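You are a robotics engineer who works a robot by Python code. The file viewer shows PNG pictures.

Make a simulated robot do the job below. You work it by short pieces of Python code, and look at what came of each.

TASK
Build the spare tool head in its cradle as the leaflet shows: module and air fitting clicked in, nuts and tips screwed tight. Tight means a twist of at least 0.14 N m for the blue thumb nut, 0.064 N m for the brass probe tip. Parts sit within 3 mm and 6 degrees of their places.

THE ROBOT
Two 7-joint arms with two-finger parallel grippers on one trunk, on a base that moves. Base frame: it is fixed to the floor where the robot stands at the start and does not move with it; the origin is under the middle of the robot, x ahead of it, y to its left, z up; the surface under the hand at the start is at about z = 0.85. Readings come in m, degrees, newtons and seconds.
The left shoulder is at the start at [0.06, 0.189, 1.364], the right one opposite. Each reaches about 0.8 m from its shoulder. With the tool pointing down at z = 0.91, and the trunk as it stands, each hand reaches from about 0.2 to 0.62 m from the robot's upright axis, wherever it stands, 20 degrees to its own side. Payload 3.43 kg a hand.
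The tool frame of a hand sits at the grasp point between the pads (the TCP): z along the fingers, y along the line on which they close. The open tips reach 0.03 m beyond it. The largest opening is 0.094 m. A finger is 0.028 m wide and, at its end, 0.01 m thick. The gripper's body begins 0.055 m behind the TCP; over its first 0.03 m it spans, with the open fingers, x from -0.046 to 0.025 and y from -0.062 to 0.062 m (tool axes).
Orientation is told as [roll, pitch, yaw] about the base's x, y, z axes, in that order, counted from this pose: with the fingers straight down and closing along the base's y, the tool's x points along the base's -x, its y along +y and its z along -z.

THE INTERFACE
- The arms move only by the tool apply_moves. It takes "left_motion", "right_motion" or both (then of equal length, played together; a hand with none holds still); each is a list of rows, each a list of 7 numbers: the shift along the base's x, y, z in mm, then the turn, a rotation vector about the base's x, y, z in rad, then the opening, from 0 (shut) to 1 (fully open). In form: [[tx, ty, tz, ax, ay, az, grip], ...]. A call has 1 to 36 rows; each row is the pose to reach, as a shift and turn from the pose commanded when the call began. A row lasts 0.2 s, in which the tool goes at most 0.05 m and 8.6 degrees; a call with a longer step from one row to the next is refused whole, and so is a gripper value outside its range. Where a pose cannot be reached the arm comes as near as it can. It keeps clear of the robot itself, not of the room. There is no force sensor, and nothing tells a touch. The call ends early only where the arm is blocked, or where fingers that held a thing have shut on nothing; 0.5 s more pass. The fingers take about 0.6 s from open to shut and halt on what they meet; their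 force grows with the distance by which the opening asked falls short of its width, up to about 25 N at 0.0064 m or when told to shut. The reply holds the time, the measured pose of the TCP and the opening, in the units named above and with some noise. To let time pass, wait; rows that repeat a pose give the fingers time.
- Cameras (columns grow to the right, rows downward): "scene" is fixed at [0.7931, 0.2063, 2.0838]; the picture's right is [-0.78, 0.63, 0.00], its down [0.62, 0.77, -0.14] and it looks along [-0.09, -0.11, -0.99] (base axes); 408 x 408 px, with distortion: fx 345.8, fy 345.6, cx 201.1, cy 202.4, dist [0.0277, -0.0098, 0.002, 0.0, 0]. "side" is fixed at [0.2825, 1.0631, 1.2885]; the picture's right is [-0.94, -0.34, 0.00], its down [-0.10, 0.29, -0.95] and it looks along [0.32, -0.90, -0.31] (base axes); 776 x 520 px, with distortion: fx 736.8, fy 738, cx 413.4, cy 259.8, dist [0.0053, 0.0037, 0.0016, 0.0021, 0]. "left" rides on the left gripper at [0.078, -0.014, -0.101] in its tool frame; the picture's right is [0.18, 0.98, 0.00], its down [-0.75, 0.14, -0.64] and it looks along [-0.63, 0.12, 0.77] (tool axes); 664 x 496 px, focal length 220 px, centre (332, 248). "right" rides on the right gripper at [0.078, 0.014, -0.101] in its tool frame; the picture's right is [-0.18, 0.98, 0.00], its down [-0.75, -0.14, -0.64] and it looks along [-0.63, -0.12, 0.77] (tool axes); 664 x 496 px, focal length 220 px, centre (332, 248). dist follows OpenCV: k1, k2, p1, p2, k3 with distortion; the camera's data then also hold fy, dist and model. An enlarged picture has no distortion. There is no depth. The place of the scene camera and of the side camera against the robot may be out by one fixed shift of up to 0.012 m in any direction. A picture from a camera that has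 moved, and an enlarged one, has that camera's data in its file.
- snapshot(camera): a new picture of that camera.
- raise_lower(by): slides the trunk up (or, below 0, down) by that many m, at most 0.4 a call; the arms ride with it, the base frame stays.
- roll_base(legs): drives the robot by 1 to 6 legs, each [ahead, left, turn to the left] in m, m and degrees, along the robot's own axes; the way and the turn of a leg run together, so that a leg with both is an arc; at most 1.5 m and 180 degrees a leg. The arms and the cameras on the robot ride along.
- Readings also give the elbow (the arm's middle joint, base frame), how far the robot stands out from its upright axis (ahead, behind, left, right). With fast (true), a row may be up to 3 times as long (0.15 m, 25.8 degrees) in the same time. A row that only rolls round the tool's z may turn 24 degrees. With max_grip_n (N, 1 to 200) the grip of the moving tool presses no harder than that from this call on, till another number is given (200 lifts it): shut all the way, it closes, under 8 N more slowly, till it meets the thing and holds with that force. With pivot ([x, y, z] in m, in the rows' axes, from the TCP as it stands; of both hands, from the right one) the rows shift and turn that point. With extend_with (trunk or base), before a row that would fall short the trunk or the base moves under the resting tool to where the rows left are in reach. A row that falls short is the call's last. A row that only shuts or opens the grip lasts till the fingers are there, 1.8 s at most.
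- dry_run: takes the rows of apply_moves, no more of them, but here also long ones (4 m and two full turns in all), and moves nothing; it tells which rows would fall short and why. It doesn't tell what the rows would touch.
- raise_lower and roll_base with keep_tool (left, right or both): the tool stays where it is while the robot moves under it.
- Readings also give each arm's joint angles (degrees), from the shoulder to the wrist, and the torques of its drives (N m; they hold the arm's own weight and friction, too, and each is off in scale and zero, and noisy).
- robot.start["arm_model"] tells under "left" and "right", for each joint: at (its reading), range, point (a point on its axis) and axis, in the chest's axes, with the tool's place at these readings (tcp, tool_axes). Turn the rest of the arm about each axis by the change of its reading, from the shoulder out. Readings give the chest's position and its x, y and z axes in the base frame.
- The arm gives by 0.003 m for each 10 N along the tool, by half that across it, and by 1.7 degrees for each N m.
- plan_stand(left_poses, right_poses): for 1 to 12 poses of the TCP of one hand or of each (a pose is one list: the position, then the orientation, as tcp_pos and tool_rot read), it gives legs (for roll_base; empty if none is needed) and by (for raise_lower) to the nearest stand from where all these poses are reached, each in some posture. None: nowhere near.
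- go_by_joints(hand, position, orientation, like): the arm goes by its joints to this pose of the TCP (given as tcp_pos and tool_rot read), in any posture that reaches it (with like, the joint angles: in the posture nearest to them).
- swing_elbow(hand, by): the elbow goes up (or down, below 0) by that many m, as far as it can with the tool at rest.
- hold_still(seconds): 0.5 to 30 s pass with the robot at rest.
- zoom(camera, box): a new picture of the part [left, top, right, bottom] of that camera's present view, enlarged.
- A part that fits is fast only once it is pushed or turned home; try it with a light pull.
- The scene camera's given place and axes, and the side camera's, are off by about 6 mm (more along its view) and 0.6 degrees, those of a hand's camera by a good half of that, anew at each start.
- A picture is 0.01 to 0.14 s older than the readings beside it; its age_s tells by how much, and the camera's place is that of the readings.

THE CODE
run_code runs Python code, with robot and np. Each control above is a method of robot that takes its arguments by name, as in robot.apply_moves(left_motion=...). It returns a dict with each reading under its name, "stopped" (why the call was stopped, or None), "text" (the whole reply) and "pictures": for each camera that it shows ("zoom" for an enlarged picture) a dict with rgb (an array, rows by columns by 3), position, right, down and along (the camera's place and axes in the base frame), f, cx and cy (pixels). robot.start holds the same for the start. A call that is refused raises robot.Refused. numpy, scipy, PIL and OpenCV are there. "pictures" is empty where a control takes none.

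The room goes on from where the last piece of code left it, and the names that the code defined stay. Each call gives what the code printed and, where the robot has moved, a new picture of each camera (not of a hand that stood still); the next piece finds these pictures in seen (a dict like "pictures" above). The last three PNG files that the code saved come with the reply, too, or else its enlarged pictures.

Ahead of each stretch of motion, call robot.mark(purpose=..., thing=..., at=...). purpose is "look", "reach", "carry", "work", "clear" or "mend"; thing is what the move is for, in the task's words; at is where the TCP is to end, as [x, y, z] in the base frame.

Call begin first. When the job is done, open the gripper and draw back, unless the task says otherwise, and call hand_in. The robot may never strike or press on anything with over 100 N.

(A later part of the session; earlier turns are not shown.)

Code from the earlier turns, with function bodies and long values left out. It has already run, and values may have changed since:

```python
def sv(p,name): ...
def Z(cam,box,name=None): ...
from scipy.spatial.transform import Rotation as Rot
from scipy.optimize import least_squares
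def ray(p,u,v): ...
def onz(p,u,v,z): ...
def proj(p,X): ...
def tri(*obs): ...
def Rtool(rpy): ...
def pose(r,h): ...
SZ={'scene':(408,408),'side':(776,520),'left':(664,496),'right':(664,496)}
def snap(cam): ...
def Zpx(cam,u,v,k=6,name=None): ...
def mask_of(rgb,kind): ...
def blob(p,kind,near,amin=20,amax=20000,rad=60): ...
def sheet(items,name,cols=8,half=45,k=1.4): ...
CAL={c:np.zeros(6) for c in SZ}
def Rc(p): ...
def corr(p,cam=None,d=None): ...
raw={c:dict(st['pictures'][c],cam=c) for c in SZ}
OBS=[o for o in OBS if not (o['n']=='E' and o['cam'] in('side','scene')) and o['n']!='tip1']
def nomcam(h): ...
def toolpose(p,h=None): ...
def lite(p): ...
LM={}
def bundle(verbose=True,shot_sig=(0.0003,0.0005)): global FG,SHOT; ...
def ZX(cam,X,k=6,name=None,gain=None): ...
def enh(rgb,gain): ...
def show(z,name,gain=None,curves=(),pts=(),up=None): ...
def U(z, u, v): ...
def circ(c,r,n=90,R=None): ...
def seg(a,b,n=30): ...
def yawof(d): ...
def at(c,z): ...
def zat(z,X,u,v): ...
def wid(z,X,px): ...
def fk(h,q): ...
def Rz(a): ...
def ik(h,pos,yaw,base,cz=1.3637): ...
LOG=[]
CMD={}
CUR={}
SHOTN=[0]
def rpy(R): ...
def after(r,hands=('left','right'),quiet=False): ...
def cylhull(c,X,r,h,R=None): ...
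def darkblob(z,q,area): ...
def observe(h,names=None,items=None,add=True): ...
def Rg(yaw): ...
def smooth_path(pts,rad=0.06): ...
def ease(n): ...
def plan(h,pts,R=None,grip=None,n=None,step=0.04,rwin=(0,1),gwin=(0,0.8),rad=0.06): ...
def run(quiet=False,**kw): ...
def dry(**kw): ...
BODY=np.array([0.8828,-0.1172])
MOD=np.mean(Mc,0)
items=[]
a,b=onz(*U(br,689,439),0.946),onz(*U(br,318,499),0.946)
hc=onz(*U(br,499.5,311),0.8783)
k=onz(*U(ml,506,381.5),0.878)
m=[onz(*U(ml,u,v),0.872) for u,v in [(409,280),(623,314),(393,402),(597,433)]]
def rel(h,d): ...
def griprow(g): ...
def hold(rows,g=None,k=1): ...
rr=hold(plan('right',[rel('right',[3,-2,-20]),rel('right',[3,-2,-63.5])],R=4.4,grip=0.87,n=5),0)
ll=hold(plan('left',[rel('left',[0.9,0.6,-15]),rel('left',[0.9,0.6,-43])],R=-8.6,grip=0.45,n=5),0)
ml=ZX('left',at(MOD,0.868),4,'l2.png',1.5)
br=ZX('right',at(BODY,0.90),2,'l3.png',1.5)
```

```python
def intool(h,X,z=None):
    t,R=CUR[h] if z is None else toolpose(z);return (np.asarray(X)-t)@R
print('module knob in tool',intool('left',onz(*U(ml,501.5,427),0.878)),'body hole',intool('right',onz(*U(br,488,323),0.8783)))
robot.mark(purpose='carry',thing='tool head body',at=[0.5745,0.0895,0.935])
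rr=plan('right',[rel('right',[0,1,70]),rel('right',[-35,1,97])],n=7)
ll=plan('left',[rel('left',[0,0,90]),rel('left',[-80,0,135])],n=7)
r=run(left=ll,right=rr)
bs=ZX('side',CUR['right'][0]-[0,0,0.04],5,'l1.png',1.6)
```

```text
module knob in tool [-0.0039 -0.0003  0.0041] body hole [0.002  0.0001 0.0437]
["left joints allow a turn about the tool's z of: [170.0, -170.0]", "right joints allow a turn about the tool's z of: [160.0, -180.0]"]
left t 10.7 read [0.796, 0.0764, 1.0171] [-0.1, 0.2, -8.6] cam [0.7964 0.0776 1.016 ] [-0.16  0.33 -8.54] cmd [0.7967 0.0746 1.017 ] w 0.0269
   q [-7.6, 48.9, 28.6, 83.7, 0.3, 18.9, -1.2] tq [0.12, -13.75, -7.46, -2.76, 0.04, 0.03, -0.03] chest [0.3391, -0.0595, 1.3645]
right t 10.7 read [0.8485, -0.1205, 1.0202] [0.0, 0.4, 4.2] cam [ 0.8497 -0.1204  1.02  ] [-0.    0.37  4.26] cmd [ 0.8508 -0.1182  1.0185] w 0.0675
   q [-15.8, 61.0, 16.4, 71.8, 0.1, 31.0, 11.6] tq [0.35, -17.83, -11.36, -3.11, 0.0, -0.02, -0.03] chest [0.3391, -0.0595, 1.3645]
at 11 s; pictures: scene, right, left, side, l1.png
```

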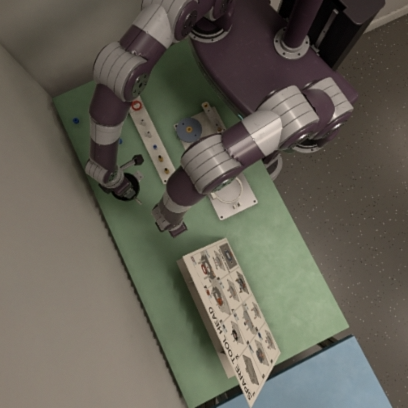

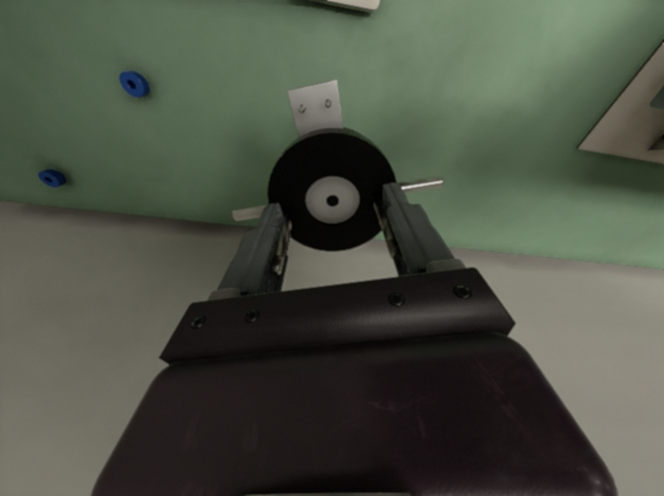

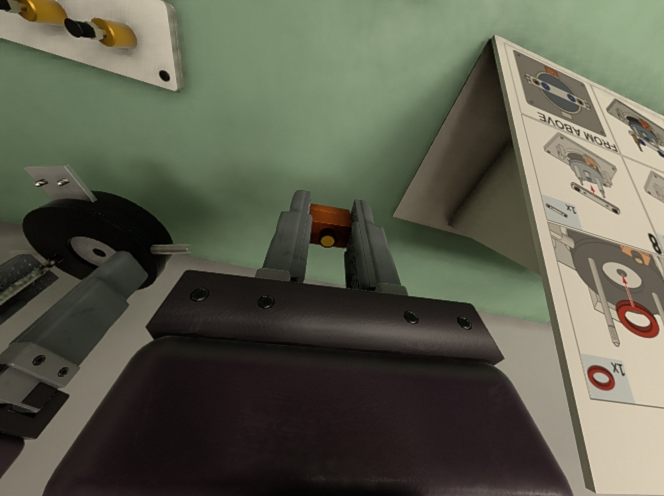

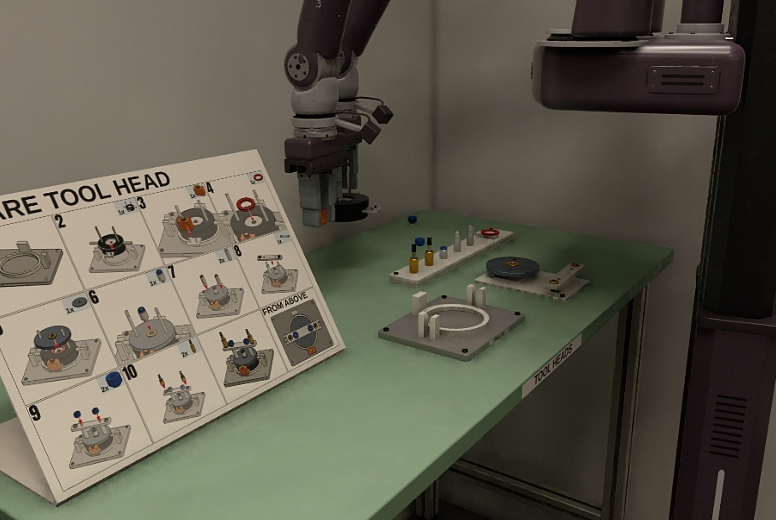

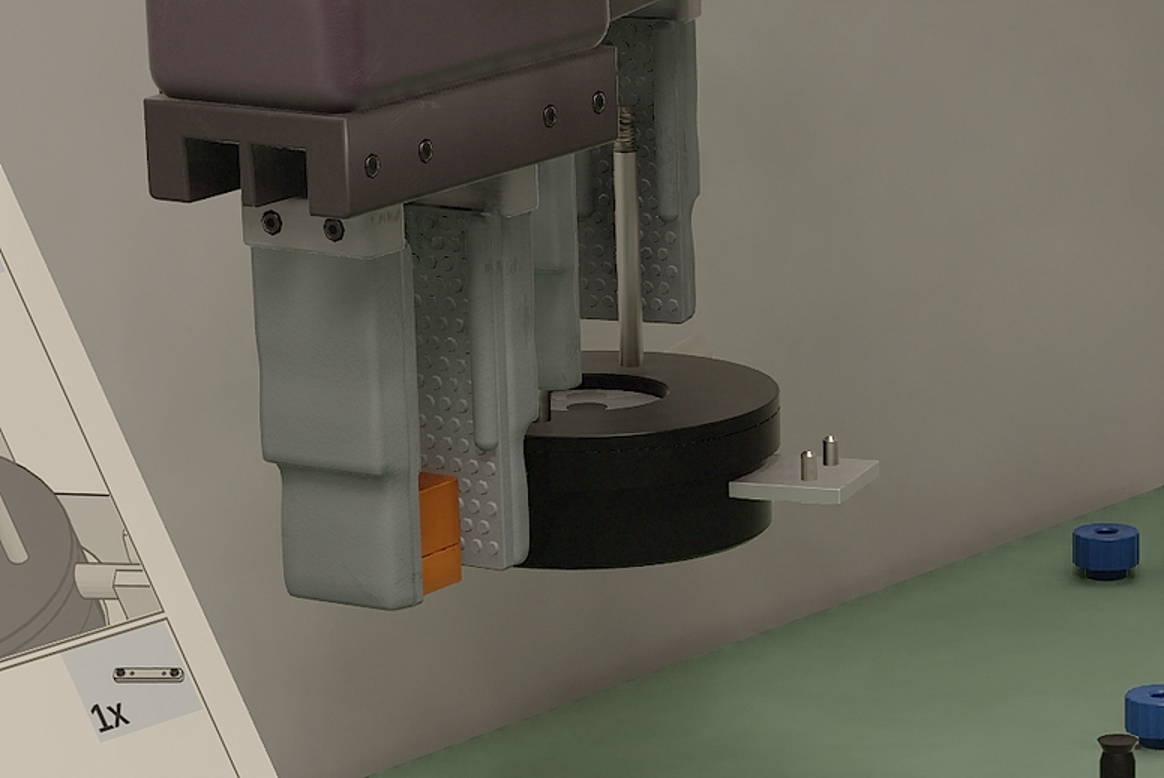

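```python
for h in('left','right'): print([o['n'] for o in observe(h)])
def roll(legs):
    before={h:(CUR[h][0]+np.array(LOG[-1][h+'_tcp_pos']))/2 for h in CUR};yb={h:rpy(CUR[h][1])[2] for h in CUR}
    r=after(robot.roll_base(legs=legs))
    dy=np.mean([(rpy(CUR[h][1])[2]-yb[h]+180)%360-180 for h in CUR])
    for h in CUR: CMD[h]=(CMD[h][0]+(CUR[h][0]+np.array(r[h+'_tcp_pos']))/2-before[h],Rz(dy)@CMD[h][1])
    print(r['robot x, y, heading'],dy);return r
r=roll([[-0.12,0.02,0]])
CR=(LM['A']+LM['B']+LM['C']+LM['D'])/4;YC=yawof(LM['A']-LM['B']+LM['D']-LM['C']);print(CR,YC)
def cr(x,y,z): return at(CR+Rz(YC)@np.array([x,y,0.]),z)
rr=plan('right',[cr(0.002,0,1.02),cr(0.002,0,0.972)],R=YC-0.1,n=12,rwin=(0,0.8),rad=0.04)
ll=plan('left',[[0.56,0.2,1.02],[0.47,0.29,1.02]],R=YC,n=12)
dry(left=ll,right=rr)
for a,b in zip(ll,rr): print((CMD['left'][0]+np.array(a[:3])/1000).round(3),(CMD['right'][0]+np.array(b[:3])/1000).round(3))
for h in('left','right'): print([o['n'] for o in observe(h)])
```

```text
['F']
['nut1', 'nut2']
left t 12.5 read [0.6749, 0.0962, 1.0179] [-0.1, 0.1, -8.7] cam [0.6741 0.0955 1.0169] [-0.12  0.17 -8.61] cmd [0.7967 0.0746 1.017 ] w 0.0269
   q [-7.5, 49.1, 28.5, 83.6, 0.3, 19.0, -1.3] tq [-0.13, -13.77, -7.56, -2.89, 0.07, 0.03, -0.01] chest [0.2159, -0.0383, 1.3646]
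right t 12.5 read [0.7267, -0.1002, 1.021] [0.0, 0.5, 4.2] cam [ 0.7271 -0.0995  1.0203] [-0.08  0.36  4.2 ] cmd [ 0.8508 -0.1182  1.0185] w 0.0675
   q [-15.8, 61.1, 16.4, 71.6, 0.1, 31.1, 11.6] tq [0.88, -17.48, -12.03, -3.58, 0.07, 0.08, -0.07] chest [0.2159, -0.0383, 1.3646]
[0.2123, -0.038, 0.1] -0.06639195795726494
[0.5743 0.0894 0.8607] -13.78572752648885
every row is in reach
[0.67  0.098 1.018] [ 0.724 -0.092  1.019]
[0.658 0.109 1.018] [ 0.714 -0.08   1.019]
[0.64  0.126 1.019] [ 0.699 -0.061  1.019]
[0.617 0.147 1.019] [ 0.68  -0.038  1.019]
[0.594 0.169 1.019] [ 0.66  -0.014  1.019]
[0.571 0.19  1.02 ] [0.641 0.009 1.02 ]
[0.549 0.212 1.02 ] [0.622 0.033 1.02 ]
[0.526 0.234 1.02 ] [0.603 0.056 1.02 ]
[0.504 0.256 1.02 ] [0.584 0.079 1.014]
[0.487 0.273 1.02 ] [0.576 0.089 0.995]
[0.475 0.285 1.02 ] [0.576 0.089 0.979]
[0.47 0.29 1.02] [0.576 0.089 0.972]
['C', 'D', 'F']
['D', 'ring', 'fit', 'nut1', 'nut2']
at 13 s; pictures: scene, right, left, side, 166_zoom.png, 167_zoom.png, 168_zoom.png
```

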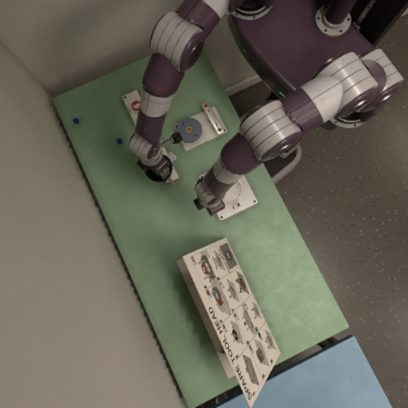

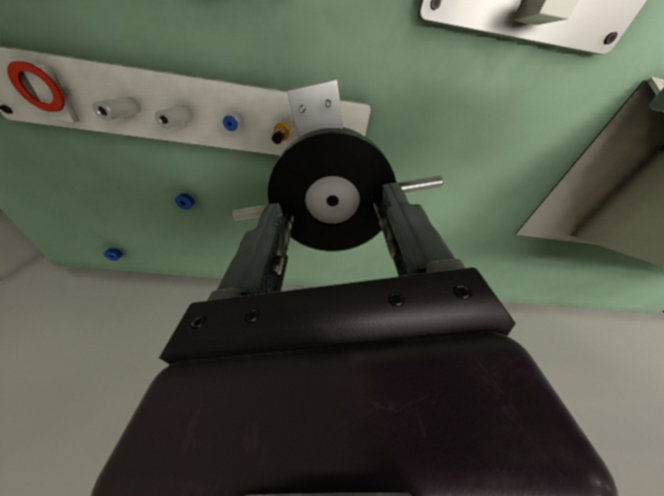

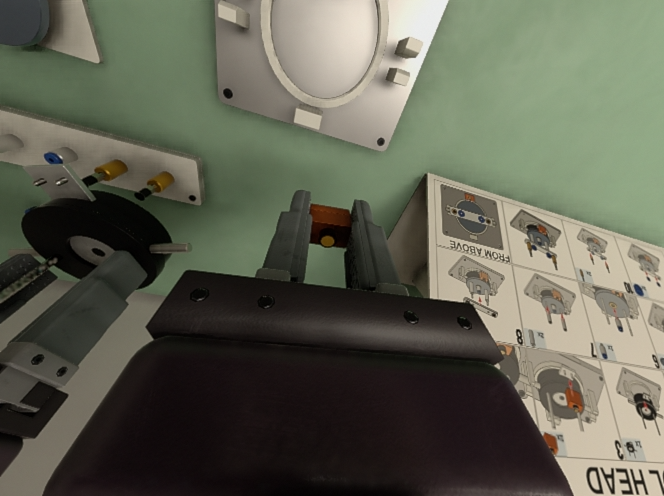

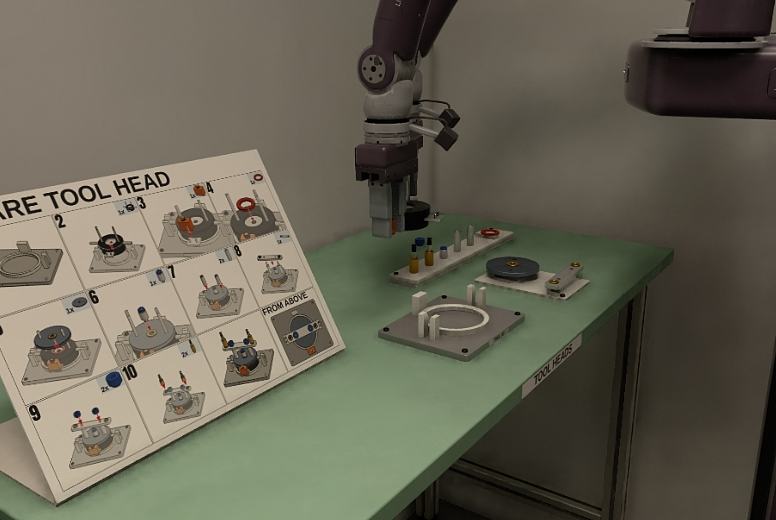

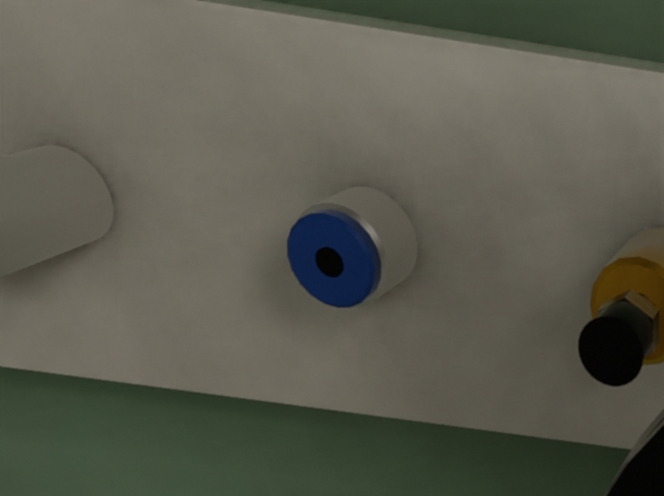

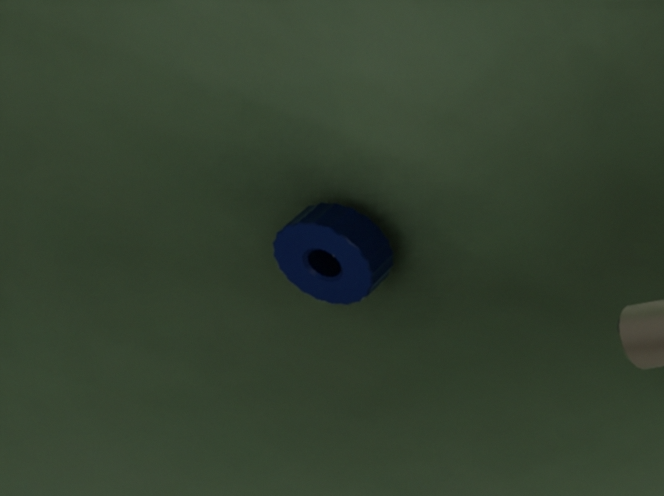

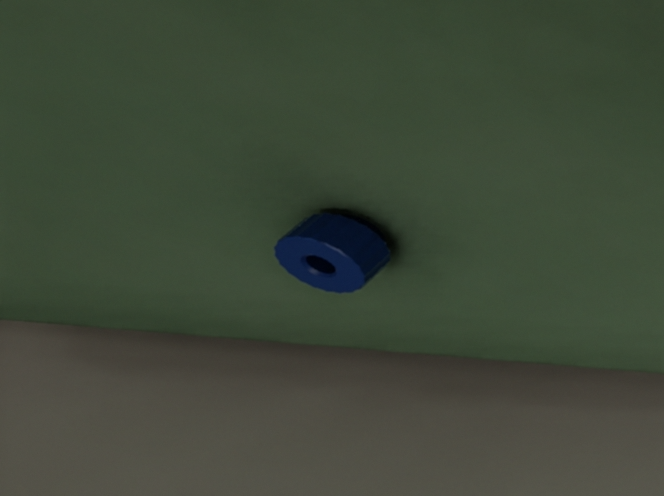

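```python
rr=plan('right',[cr(0.002,0,1.02),cr(0.002,0,0.950)],R=YC-0.1,n=13,rwin=(0,0.75),rad=0.04)
ll=plan('left',[[0.56,0.2,1.02],[0.47,0.29,1.02]],R=YC,n=13)
r=run(left=ll,right=rr)
for h in('left','right'): print([o['n'] for o in observe(h)])
bundle(shot_sig=(0.0007,0.001));print({k:(v*1000).round(1) for k,v in SHOT.items()})
CR=(LM['A']+LM['B']+LM['C']+LM['D'])/4;YC=yawof(LM['A']-LM['B']+LM['D']-LM['C']);print(CR,YC)
def bodycurves(dz):
    return [circ(cr(0,0,0.894+dz),0.0465,150),circ(cr(0,0,0.860+dz),0.0445,150)]+[circ(cr(0,s*0.031,z+dz),0.003,16) for s in(1,-1) for z in(0.894,0.958)]+[circ(cr(-0.059,s*0.008,0.878+dz),0.002,12) for s in(1,-1)]+[seg(cr(0,-0.078,0.887+dz),cr(0,0.078,0.887+dz),100)]
zs=ZX('side',cr(0,0,0.895),6);show(zs,'l1.png',1.5,bodycurves(0.016))
zr=ZX('right',cr(-0.01,0,0.895),2);show(zr,'l2.png',1.5,bodycurves(0.016))
zl=ZX('left',cr(0,0,0.895),4);show(zl,'l3.png',1.5,bodycurves(0.016))
```

```text
["left joints allow a turn about the tool's z of: [280.0, -360.0]", "right joints allow a turn about the tool's z of: [110.0, -230.0]"]
left t 16.1 read [0.4678, 0.2925, 1.02] [-0.1, 0.0, -13.7] cam [0.4676 0.294  1.0186] [  0.07   0.17 -13.63] cmd [0.47 0.29 1.02] w 0.0269
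   q [36.2, 28.6, 50.0, 108.6, 0.5, -7.3, -50.3] tq [-0.54, -9.96, -5.1, -0.43, -0.05, 0.0, 0.05] chest [0.2147, -0.0384, 1.3629]
right t 16.1 read [0.5736, 0.0866, 0.9533] [-0.2, 0.4, -14.1] cam [0.5739 0.0885 0.9514] [ -0.09   0.39 -14.06] cmd [0.5763 0.0889 0.95  ] w 0.0675
   q [-46.3, 66.9, 19.8, 72.6, 0.8, 20.8, 59.7] tq [0.63, -16.97, -10.58, -2.5, 0.04, 0.02, -0.08] chest [0.2147, -0.0384, 1.3629]
['A', 'B', 'F']
['A', 'B', 'E', 'cov', 'b1']
scene [0.04 0.34 6.74] [ 0.385 -0.024  0.505] +- [3.61 4.44 1.87] [0.205 0.163 0.063]
side [-2.76  9.28  7.17] [ 0.127 -0.081 -0.027] +- [1.18 1.03 1.42] [0.047 0.058 0.06 ]
left [ 1.69  0.29 -1.19] [ 0.077 -0.019  0.211] +- [0.22 0.31 0.73] [0.078 0.069 0.056]
right [-1.62  0.76 -1.33] [-0.005  0.358  0.06 ] +- [0.21 0.32 0.73] [0.081 0.065 0.052]
FG [0.014  0.0009 0.03  ]
A [0.5304 0.1828 0.8602] [0.41 0.37 0.7 ]
B [0.4922 0.0273 0.8602] [0.41 0.34 0.7 ]
C [ 0.6186 -0.0036  0.8602] [0.45 0.38 0.71]
D [0.6568 0.1518 0.8602] [0.45 0.37 0.71]
E [ 0.4423 -0.0882  0.8553] [0.46 0.38 0.73]
F [ 0.7296 -0.0762  0.8642] [0.49 0.38 0.75]
G [ 0.6455 -0.4183  0.8642] [0.66 0.61 0.75]
b1 [ 0.4586 -0.0968  0.8745] [0.45 0.38 0.72]
b2 [ 0.4385 -0.1998  0.8745] [0.5  0.44 0.72]
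cov [ 0.5436 -0.1677  0.8741] [0.47 0.4  0.73]
fit [ 0.6801 -0.1938  0.8819] [0.5  0.39 0.75]
nut1 [ 0.765  -0.3011  0.8577] [0.6  0.51 0.84]
nut2 [ 0.8404 -0.4641  0.8577] [0.75 0.78 0.85]
ring [ 0.634  -0.3621  0.8727] [0.61 0.55 0.81]
tip2 [ 0.6922 -0.1457  0.8757] [0.57 0.52 0.79]
rms 0.4392243261650797 [('A', 'scene', 0, np.float64(1.4)), ('D', 'scene', 0, np.float64(1.1)), ('ring', 'right', 0, np.float64(1.0)), ('nut1', 'scene', 0, np.float64(1.0)), ('tip2', 'left', 0, np.float64(0.8)), ('G', 'scene', 0, np.float64(0.8))]
fing [ 0.1  0.1  0.2 -2.   0.3  0.1 -0.9  0.9 -0.4  0.   0.8  1.7  0.  -0.1 -0.1 -1.3 -0.1 -0.9]
{('left', 0): array([ 0.1, -0. ,  0.3,  0.1, -0.2,  0.1]), ('left', 1): array([ 0.5,  0.7,  0.2, -0.4,  0.3,  0.2]), ('left', 4): array([-0.5,  0.2, -0.2, -0. , -0.2, -0.2]), ('left', 5): array([ 1.5, -0.4, -0.4,  0.3,  0.8, -0.1]), ('left', 6): array([-0.8,  0.7, -0.3, -0.2, -0.4, -0.4]), ('right', 0): array([-0.2, -0. , -0.3, -0.2, -0.4, -0. ]), ('right', 1): array([-0.5, -0.1,  0.4, -0.1, -0.1, -0.4]), ('right', 2): array([-0.5,  0.4, -0.2, -0.1, -0.2, -0.3]), ('right', 4): array([ 0.9, -0.4,  0.6,  0.1,  1. ,  0.2]), ('right', 5): array([ 0. , -0.4, -0.5,  0.6,  0.1,  1.2]), ('right', 6): array([-0.3,  0.4,  0.1, -0.2, -0.2,  0.2])}
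[0.5745 0.0896 0.8602] -13.795505400968986
at 16 s; pictures: scene, right, left, side, l1.png, l2.png, l3.png
```

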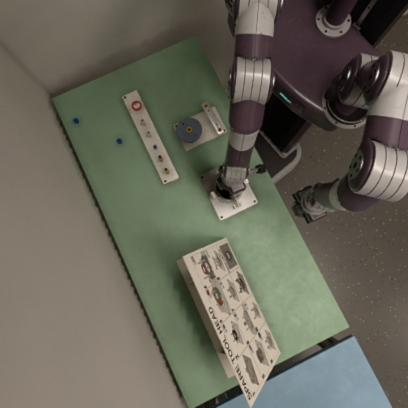

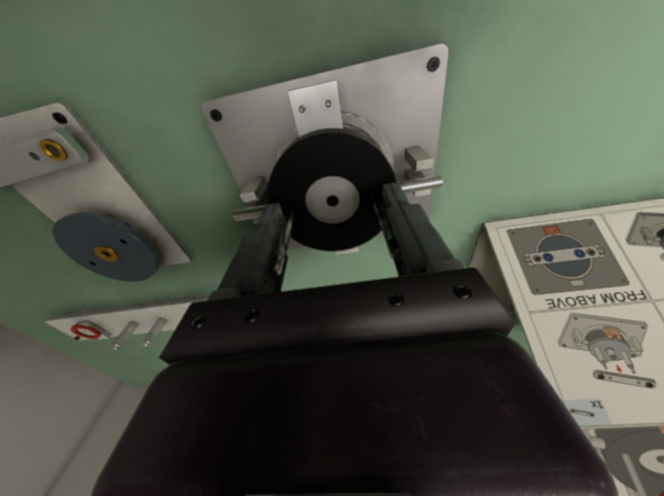

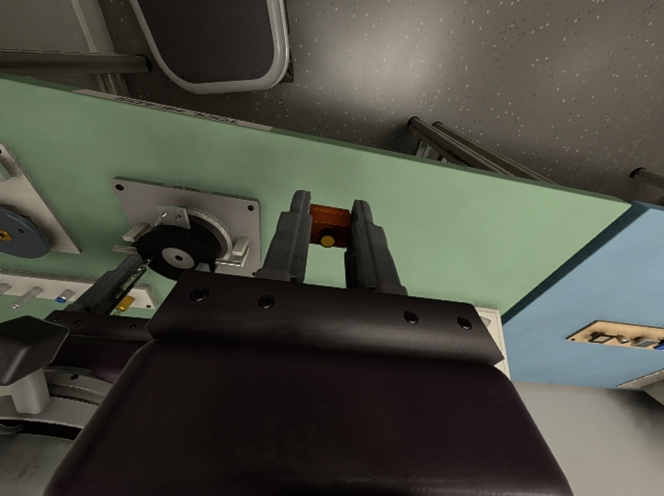

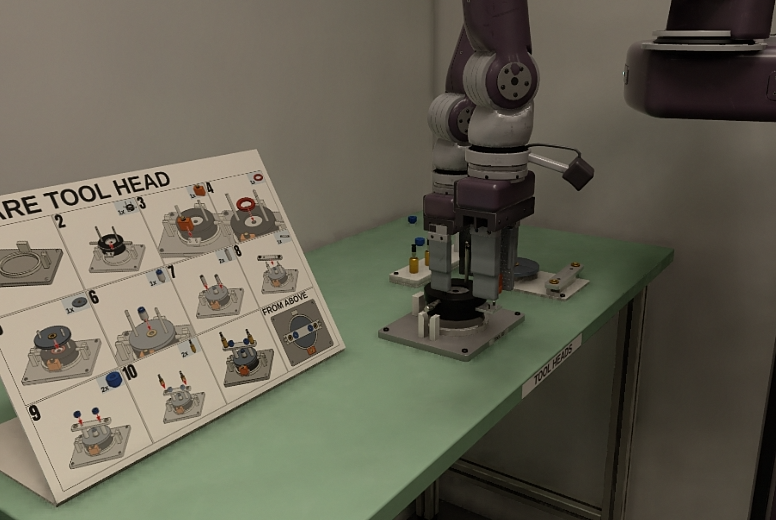

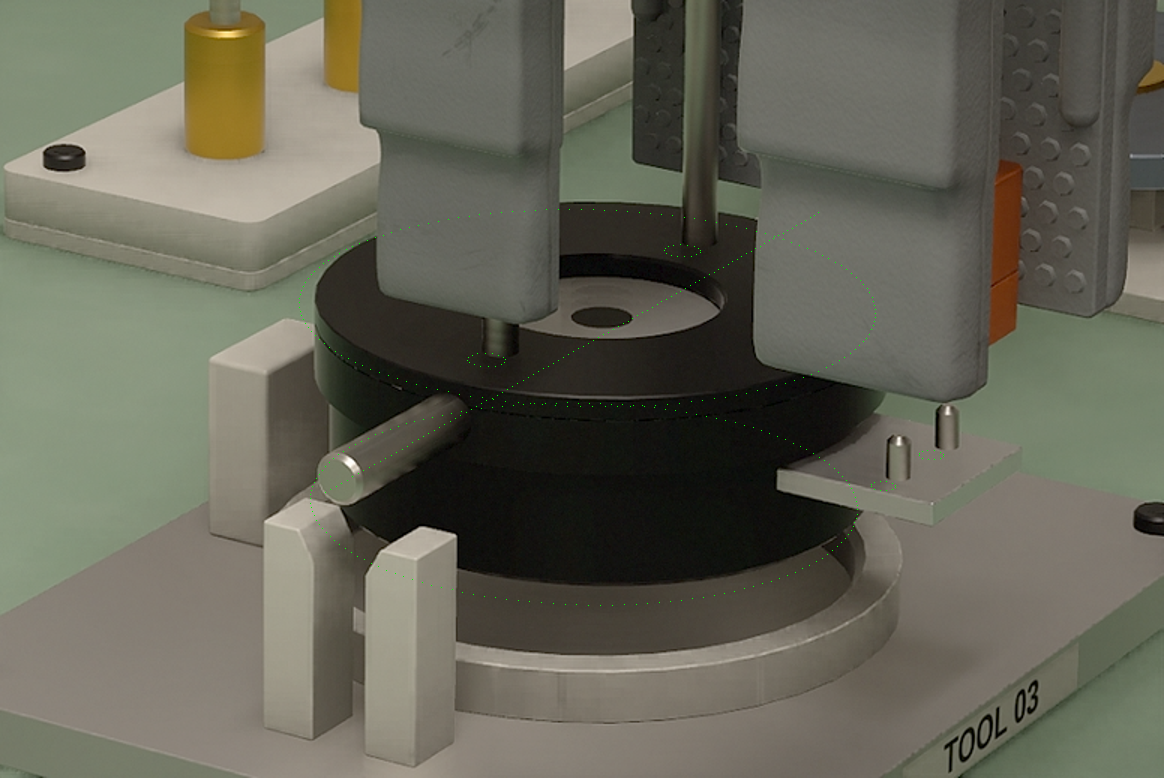

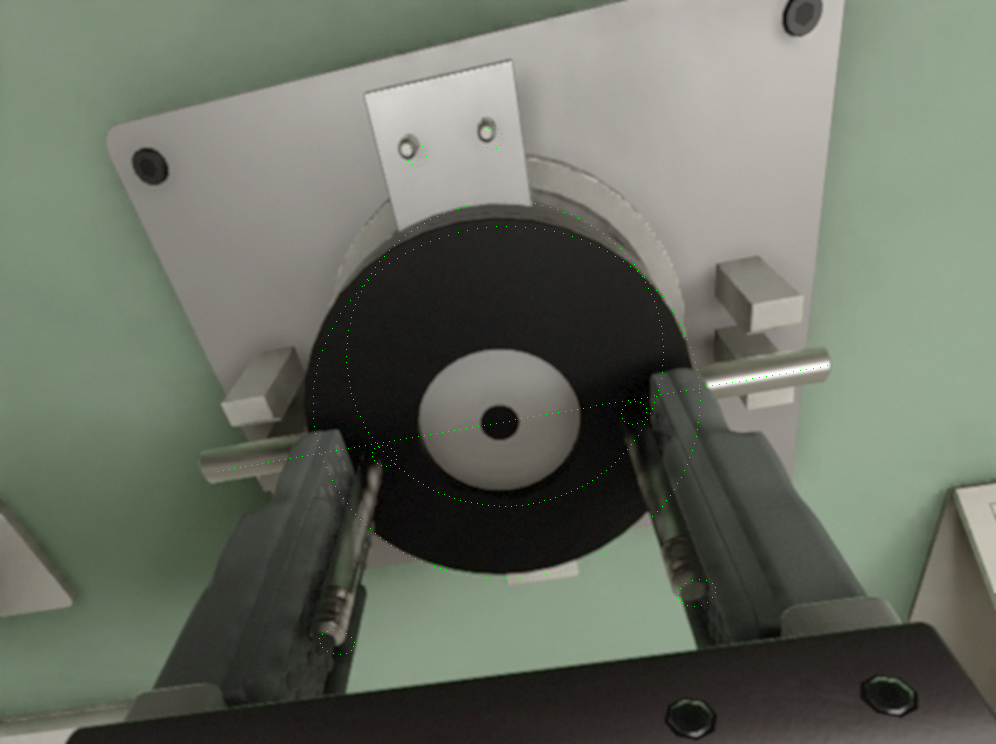

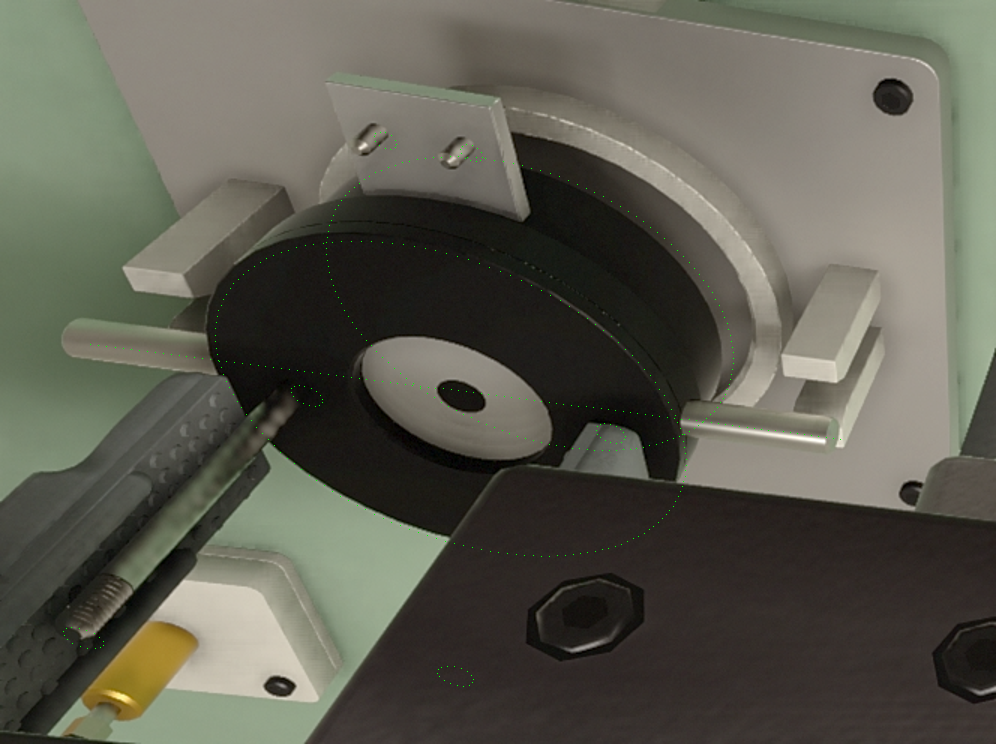

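```python
def corr(p,cam=None,d=None):
    c=cam or p['cam']
    if d is None: d=CAL[c]+SHOT.get((c,p.get('shot')),0)
    R=Rc(p);q=dict(p);q['position']=np.array(p['position'])+R@d[:3];R=R@Rot.from_rotvec(d[3:]).as_matrix()
    q['right'],q['down'],q['along']=R.T;return q
def Zpx(cam,u,v,k=6,name=None):
    W,H=SZ[cam]; w=W/k;h=H/k
    l=min(max(u-w/2,0),W-w);t=min(max(v-h/2,0),H-h)
    p=Z(cam,[int(round(l)),int(round(t)),int(round(l+w)),int(round(t+h))],name); p['cam']=cam;p['shot']=SHOTN[0]
    return p
for z in(zs,zr,zl): z['shot']=SHOTN[0]
def incr(X): d=Rz(-YC)@(np.asarray(X)-CR);return np.array([d[0]*1000,d[1]*1000,X[2]*1000]).round(2)
def T(*o):
    X,e=tri(*[U(*a) for a in o]);print('  cr',incr(X),e);return X
T((zs,601.5,317),(zr,499.5,422),(zl,461,396))
T((zs,898,437),(zr,486,132),(zl,450,160))
T((zs,947,406),(zr,406,149),(zl,360,149))
T((zs,340,481),(zr,830,364),(zl,831,435))
print(corr(zr)['position']-corr(zr,d=CAL['right'])['position'])
```

```text
cr [ -2.02  -1.66 907.64] [0.19, 0.16, 0.1]
  cr [-60.95   6.98 901.9 ] [0.42, 0.2, 0.51]
  cr [-61.04  -9.05 902.23] [0.22, 0.22, 0.28]
  cr [ -1.73  76.49 905.29] [0.46, 0.8, 0.76]
[ 0.0002 -0.0004  0.0002]
at 16 s; pictures: none, as the robot has not moved
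```

```python
def relc(h,d): return CMD[h][0]+Rz(YC)@np.array(d,float)/1000
rr=plan('right',[relc('right',[2.0,1.4,-5]),relc('right',[2.0,1.4,-21.5])],R=Rz(0.2)@CMD['right'][1],n=6,rad=0.003)
r=run(right=rr)
def reloc(h,names=None,verbose=True):
    ob=observe(h,names)
    if not ob: print(h,'no landmarks');return
    def f(d):
        return np.concatenate([(proj(corr(o['p'],d=CAL[h]+d),LM[o['n']])-o['uv'])/o['sig'] for o in ob]+[d/np.array([.0007]*3+[.001]*3)])
    s=least_squares(f,np.zeros(6),x_scale=1e-3,loss='soft_l1',f_scale=2);SHOT[(h,SHOTN[0])]=s.x
    q=corr(raw[h],d=s.x);CUR[h]=toolpose(q,h)
    if verbose: print(h,'reloc',[o['n'] for o in ob],(s.x*1000).round(1),'res',np.abs(s.fun[:-6]).max().round(1),'tool',CUR[h][0],'cr',incr(CUR[h][0]),rpy(CUR[h][1]).round(2))
reloc('left');reloc('right')
zs=ZX('side',cr(0,0,0.885),6);show(zs,'l1.png',1.5,bodycurves(-0.002))
zl=ZX('left',cr(0,0,0.885),4);show(zl,'l3.png',1.5,bodycurves(-0.002))
```

```text
["right joints allow a turn about the tool's z of: [110.0, -230.0]"]
right t 17.6 read [0.5765, 0.0891, 0.9334] [-0.1, 0.3, -13.9] cam [0.5763 0.0869 0.9321] [ -0.02   0.32 -13.88] cmd [0.5785 0.0898 0.9285] w 0.0675
   q [-46.0, 71.0, 19.2, 69.1, 0.9, 20.9, 59.1] tq [1.94, -13.67, -9.12, -2.79, -0.07, -0.74, -0.05] chest [0.214, -0.0377, 1.3623]
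left reloc ['A', 'B', 'C'] [ 1.   0.1  0.4 -1.1 -0.1 -0.2] res 7.6 tool [0.4675 0.2935 1.0193] cr [-152.49  172.5  1019.35] [ -0.04  -0.03 -13.85]
right reloc ['A', 'B', 'E', 'cov', 'b1'] [ 1.4 -0.4 -0.5  0.1  0.4  0.4] res 0.3 tool [0.5763 0.0885 0.9322] cr [  2.    -0.62 932.17] [  0.02   0.32 -13.88]
at 18 s; pictures: scene, right, side, l1.png, l3.png
```

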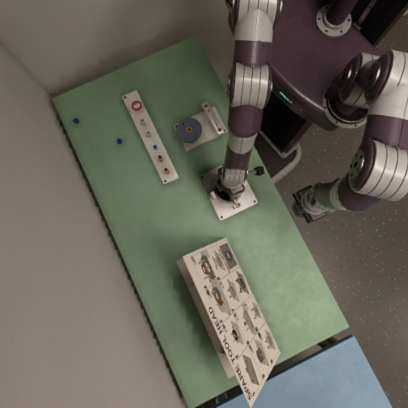

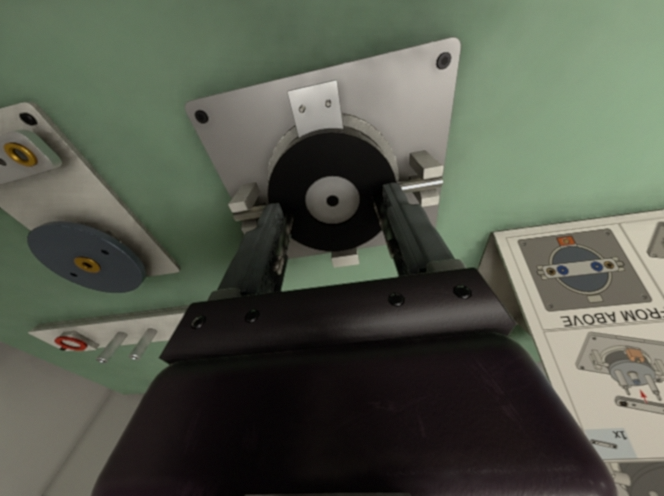

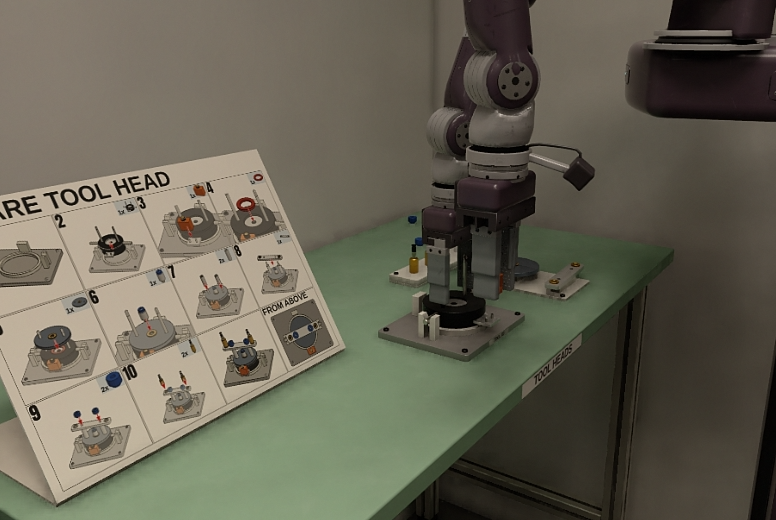

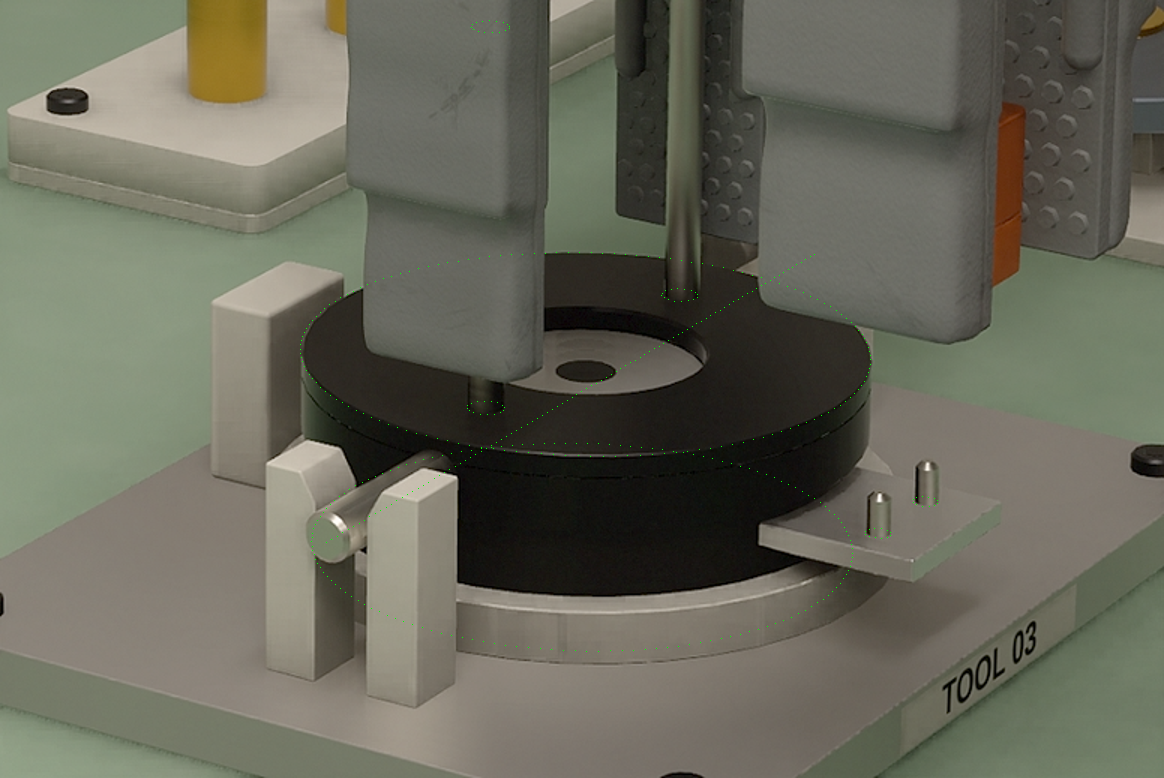

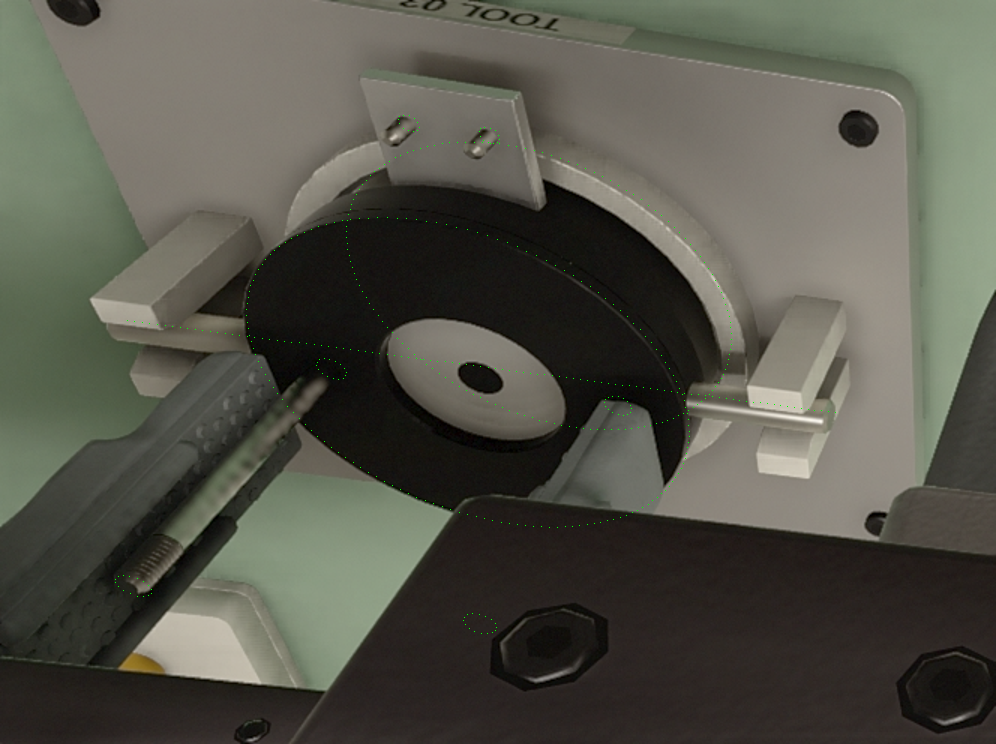

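```python
OBS=[o for o in OBS if not(o['n']=='C' and o['cam']=='left' and o['shot']==SHOTN[0])]
def reloc(h,names=None,verbose=True):
    ob=observe(h,names,add=False)
    while ob:
        def f(d):
            return np.concatenate([(proj(corr(o['p'],d=CAL[h]+d),LM[o['n']])-o['uv'])/o['sig'] for o in ob]+[d/np.array([.0008]*3+[.001]*3)])
        s=least_squares(f,np.zeros(6),x_scale=1e-3,loss='soft_l1',f_scale=1.5);e=np.linalg.norm(s.fun[:-6].reshape(-1,2),axis=1)
        if e.max()<3: break
        print('  drop',ob.pop(int(e.argmax()))['n'],e.max().round(1))
    if not ob: print(h,'no landmarks');return
    OBS.extend(ob);SHOT[(h,SHOTN[0])]=s.x;raw[h]['shot']=SHOTN[0]
    CUR[h]=toolpose(corr(raw[h],d=s.x),h)
    if verbose: print(h,'reloc',[o['n'] for o in ob],(s.x*1000).round(1),'res',e.max().round(1),'tool',CUR[h][0],'cr',incr(CUR[h][0]),rpy(CUR[h][1]).round(2))
def intool(h,X,z=None):
    t,R=CUR[h] if z is None else toolpose(corr(z,d=SHOT.get((h,z['shot']),np.zeros(6))),h);return (np.asarray(X)-t)@R
robot.mark(purpose='clear',thing='tool head body',at=list(cr(0,0,1.0)))
rr=[[0,0,0.5,0,0,0,0.88]]+[[0,0,z,0,0,0,0.88] for z in (2,14,42,72)]
r=run(right=griprow(0.88)+rr[2:],quiet=True)
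robot.mark(purpose='carry',thing='module',at=list(cr(-0.063,0,0.9095)))
rr=plan('right',[rel('right',[0,-15,18]),at(LM['ring'],1.0),at(LM['ring'],0.915)],R=YC,grip=0.58,n=18,gwin=(0.2,0.8))
ll=plan('left',[cr(-0.0635,0,1.0),cr(-0.0635,0,0.929)],R=YC,n=13)
ll=[[0,0,0,0,0,0,0.0]]*5+ll
r=run(left=ll,right=rr)
reloc('left');reloc('right')
zs=ZX('side',cr(-0.03,0,0.905),6);show(zs,'l1.png',1.5)
zl=ZX('left',cr(-0.055,0,0.895),4);show(zl,'l2.png',1.5)
zr=ZX('right',LM['ring'],3.5);show(zr,'l3.png',1.5)
```

```text
["right joints allow a turn about the tool's z of: [110.0, -230.0]"]
["left joints allow a turn about the tool's z of: [330.0, -170.0]", "right joints allow a turn about the tool's z of: [180.0, -160.0]"]
left t 23.9 read [0.5122, 0.1076, 0.9279] [-0.1, 0.1, -13.7] cam [0.5108 0.1087 0.9267] [ -0.02   0.19 -13.73] cmd [0.5128 0.1047 0.929 ] w 0.0269
   q [-9.9, 47.5, 53.4, 92.2, 0.2, -13.1, -4.0] tq [-0.79, -11.01, -3.92, 0.06, 0.08, -0.07, -0.01] chest [0.2155, -0.0416, 1.3611]
right t 23.9 read [0.6334, -0.3649, 0.9167] [0.0, 0.4, -14.0] cam [ 0.6332 -0.3641  0.9173] [  0.08   0.44 -13.96] cmd [ 0.634  -0.3621  0.915 ] w 0.0551
   q [20.7, 65.6, 28.0, 76.0, -0.1, 10.7, -6.7] tq [0.46, -14.02, -7.65, -0.78, 0.04, 0.01, -0.07] chest [0.2155, -0.0416, 1.3611]
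left reloc ['A', 'B', 'E', 'cov'] [-0.6  0.6 -0.3 -0.1  0.4 -0. ] res 0.6 tool [0.511  0.1081 0.9274] cr [-66.05   2.87 927.38] [ -0.     0.19 -13.71]
right reloc ['ring', 'fit'] [-0.7 -0.1  0.7 -0.  -0.3 -0. ] res 0.1 tool [ 0.6332 -0.3649  0.9167] cr [ 165.36 -427.37  916.68] [  0.06   0.44 -13.97]
at 24 s; pictures: scene, right, left, side, l1.png, l2.png, l3.png
```

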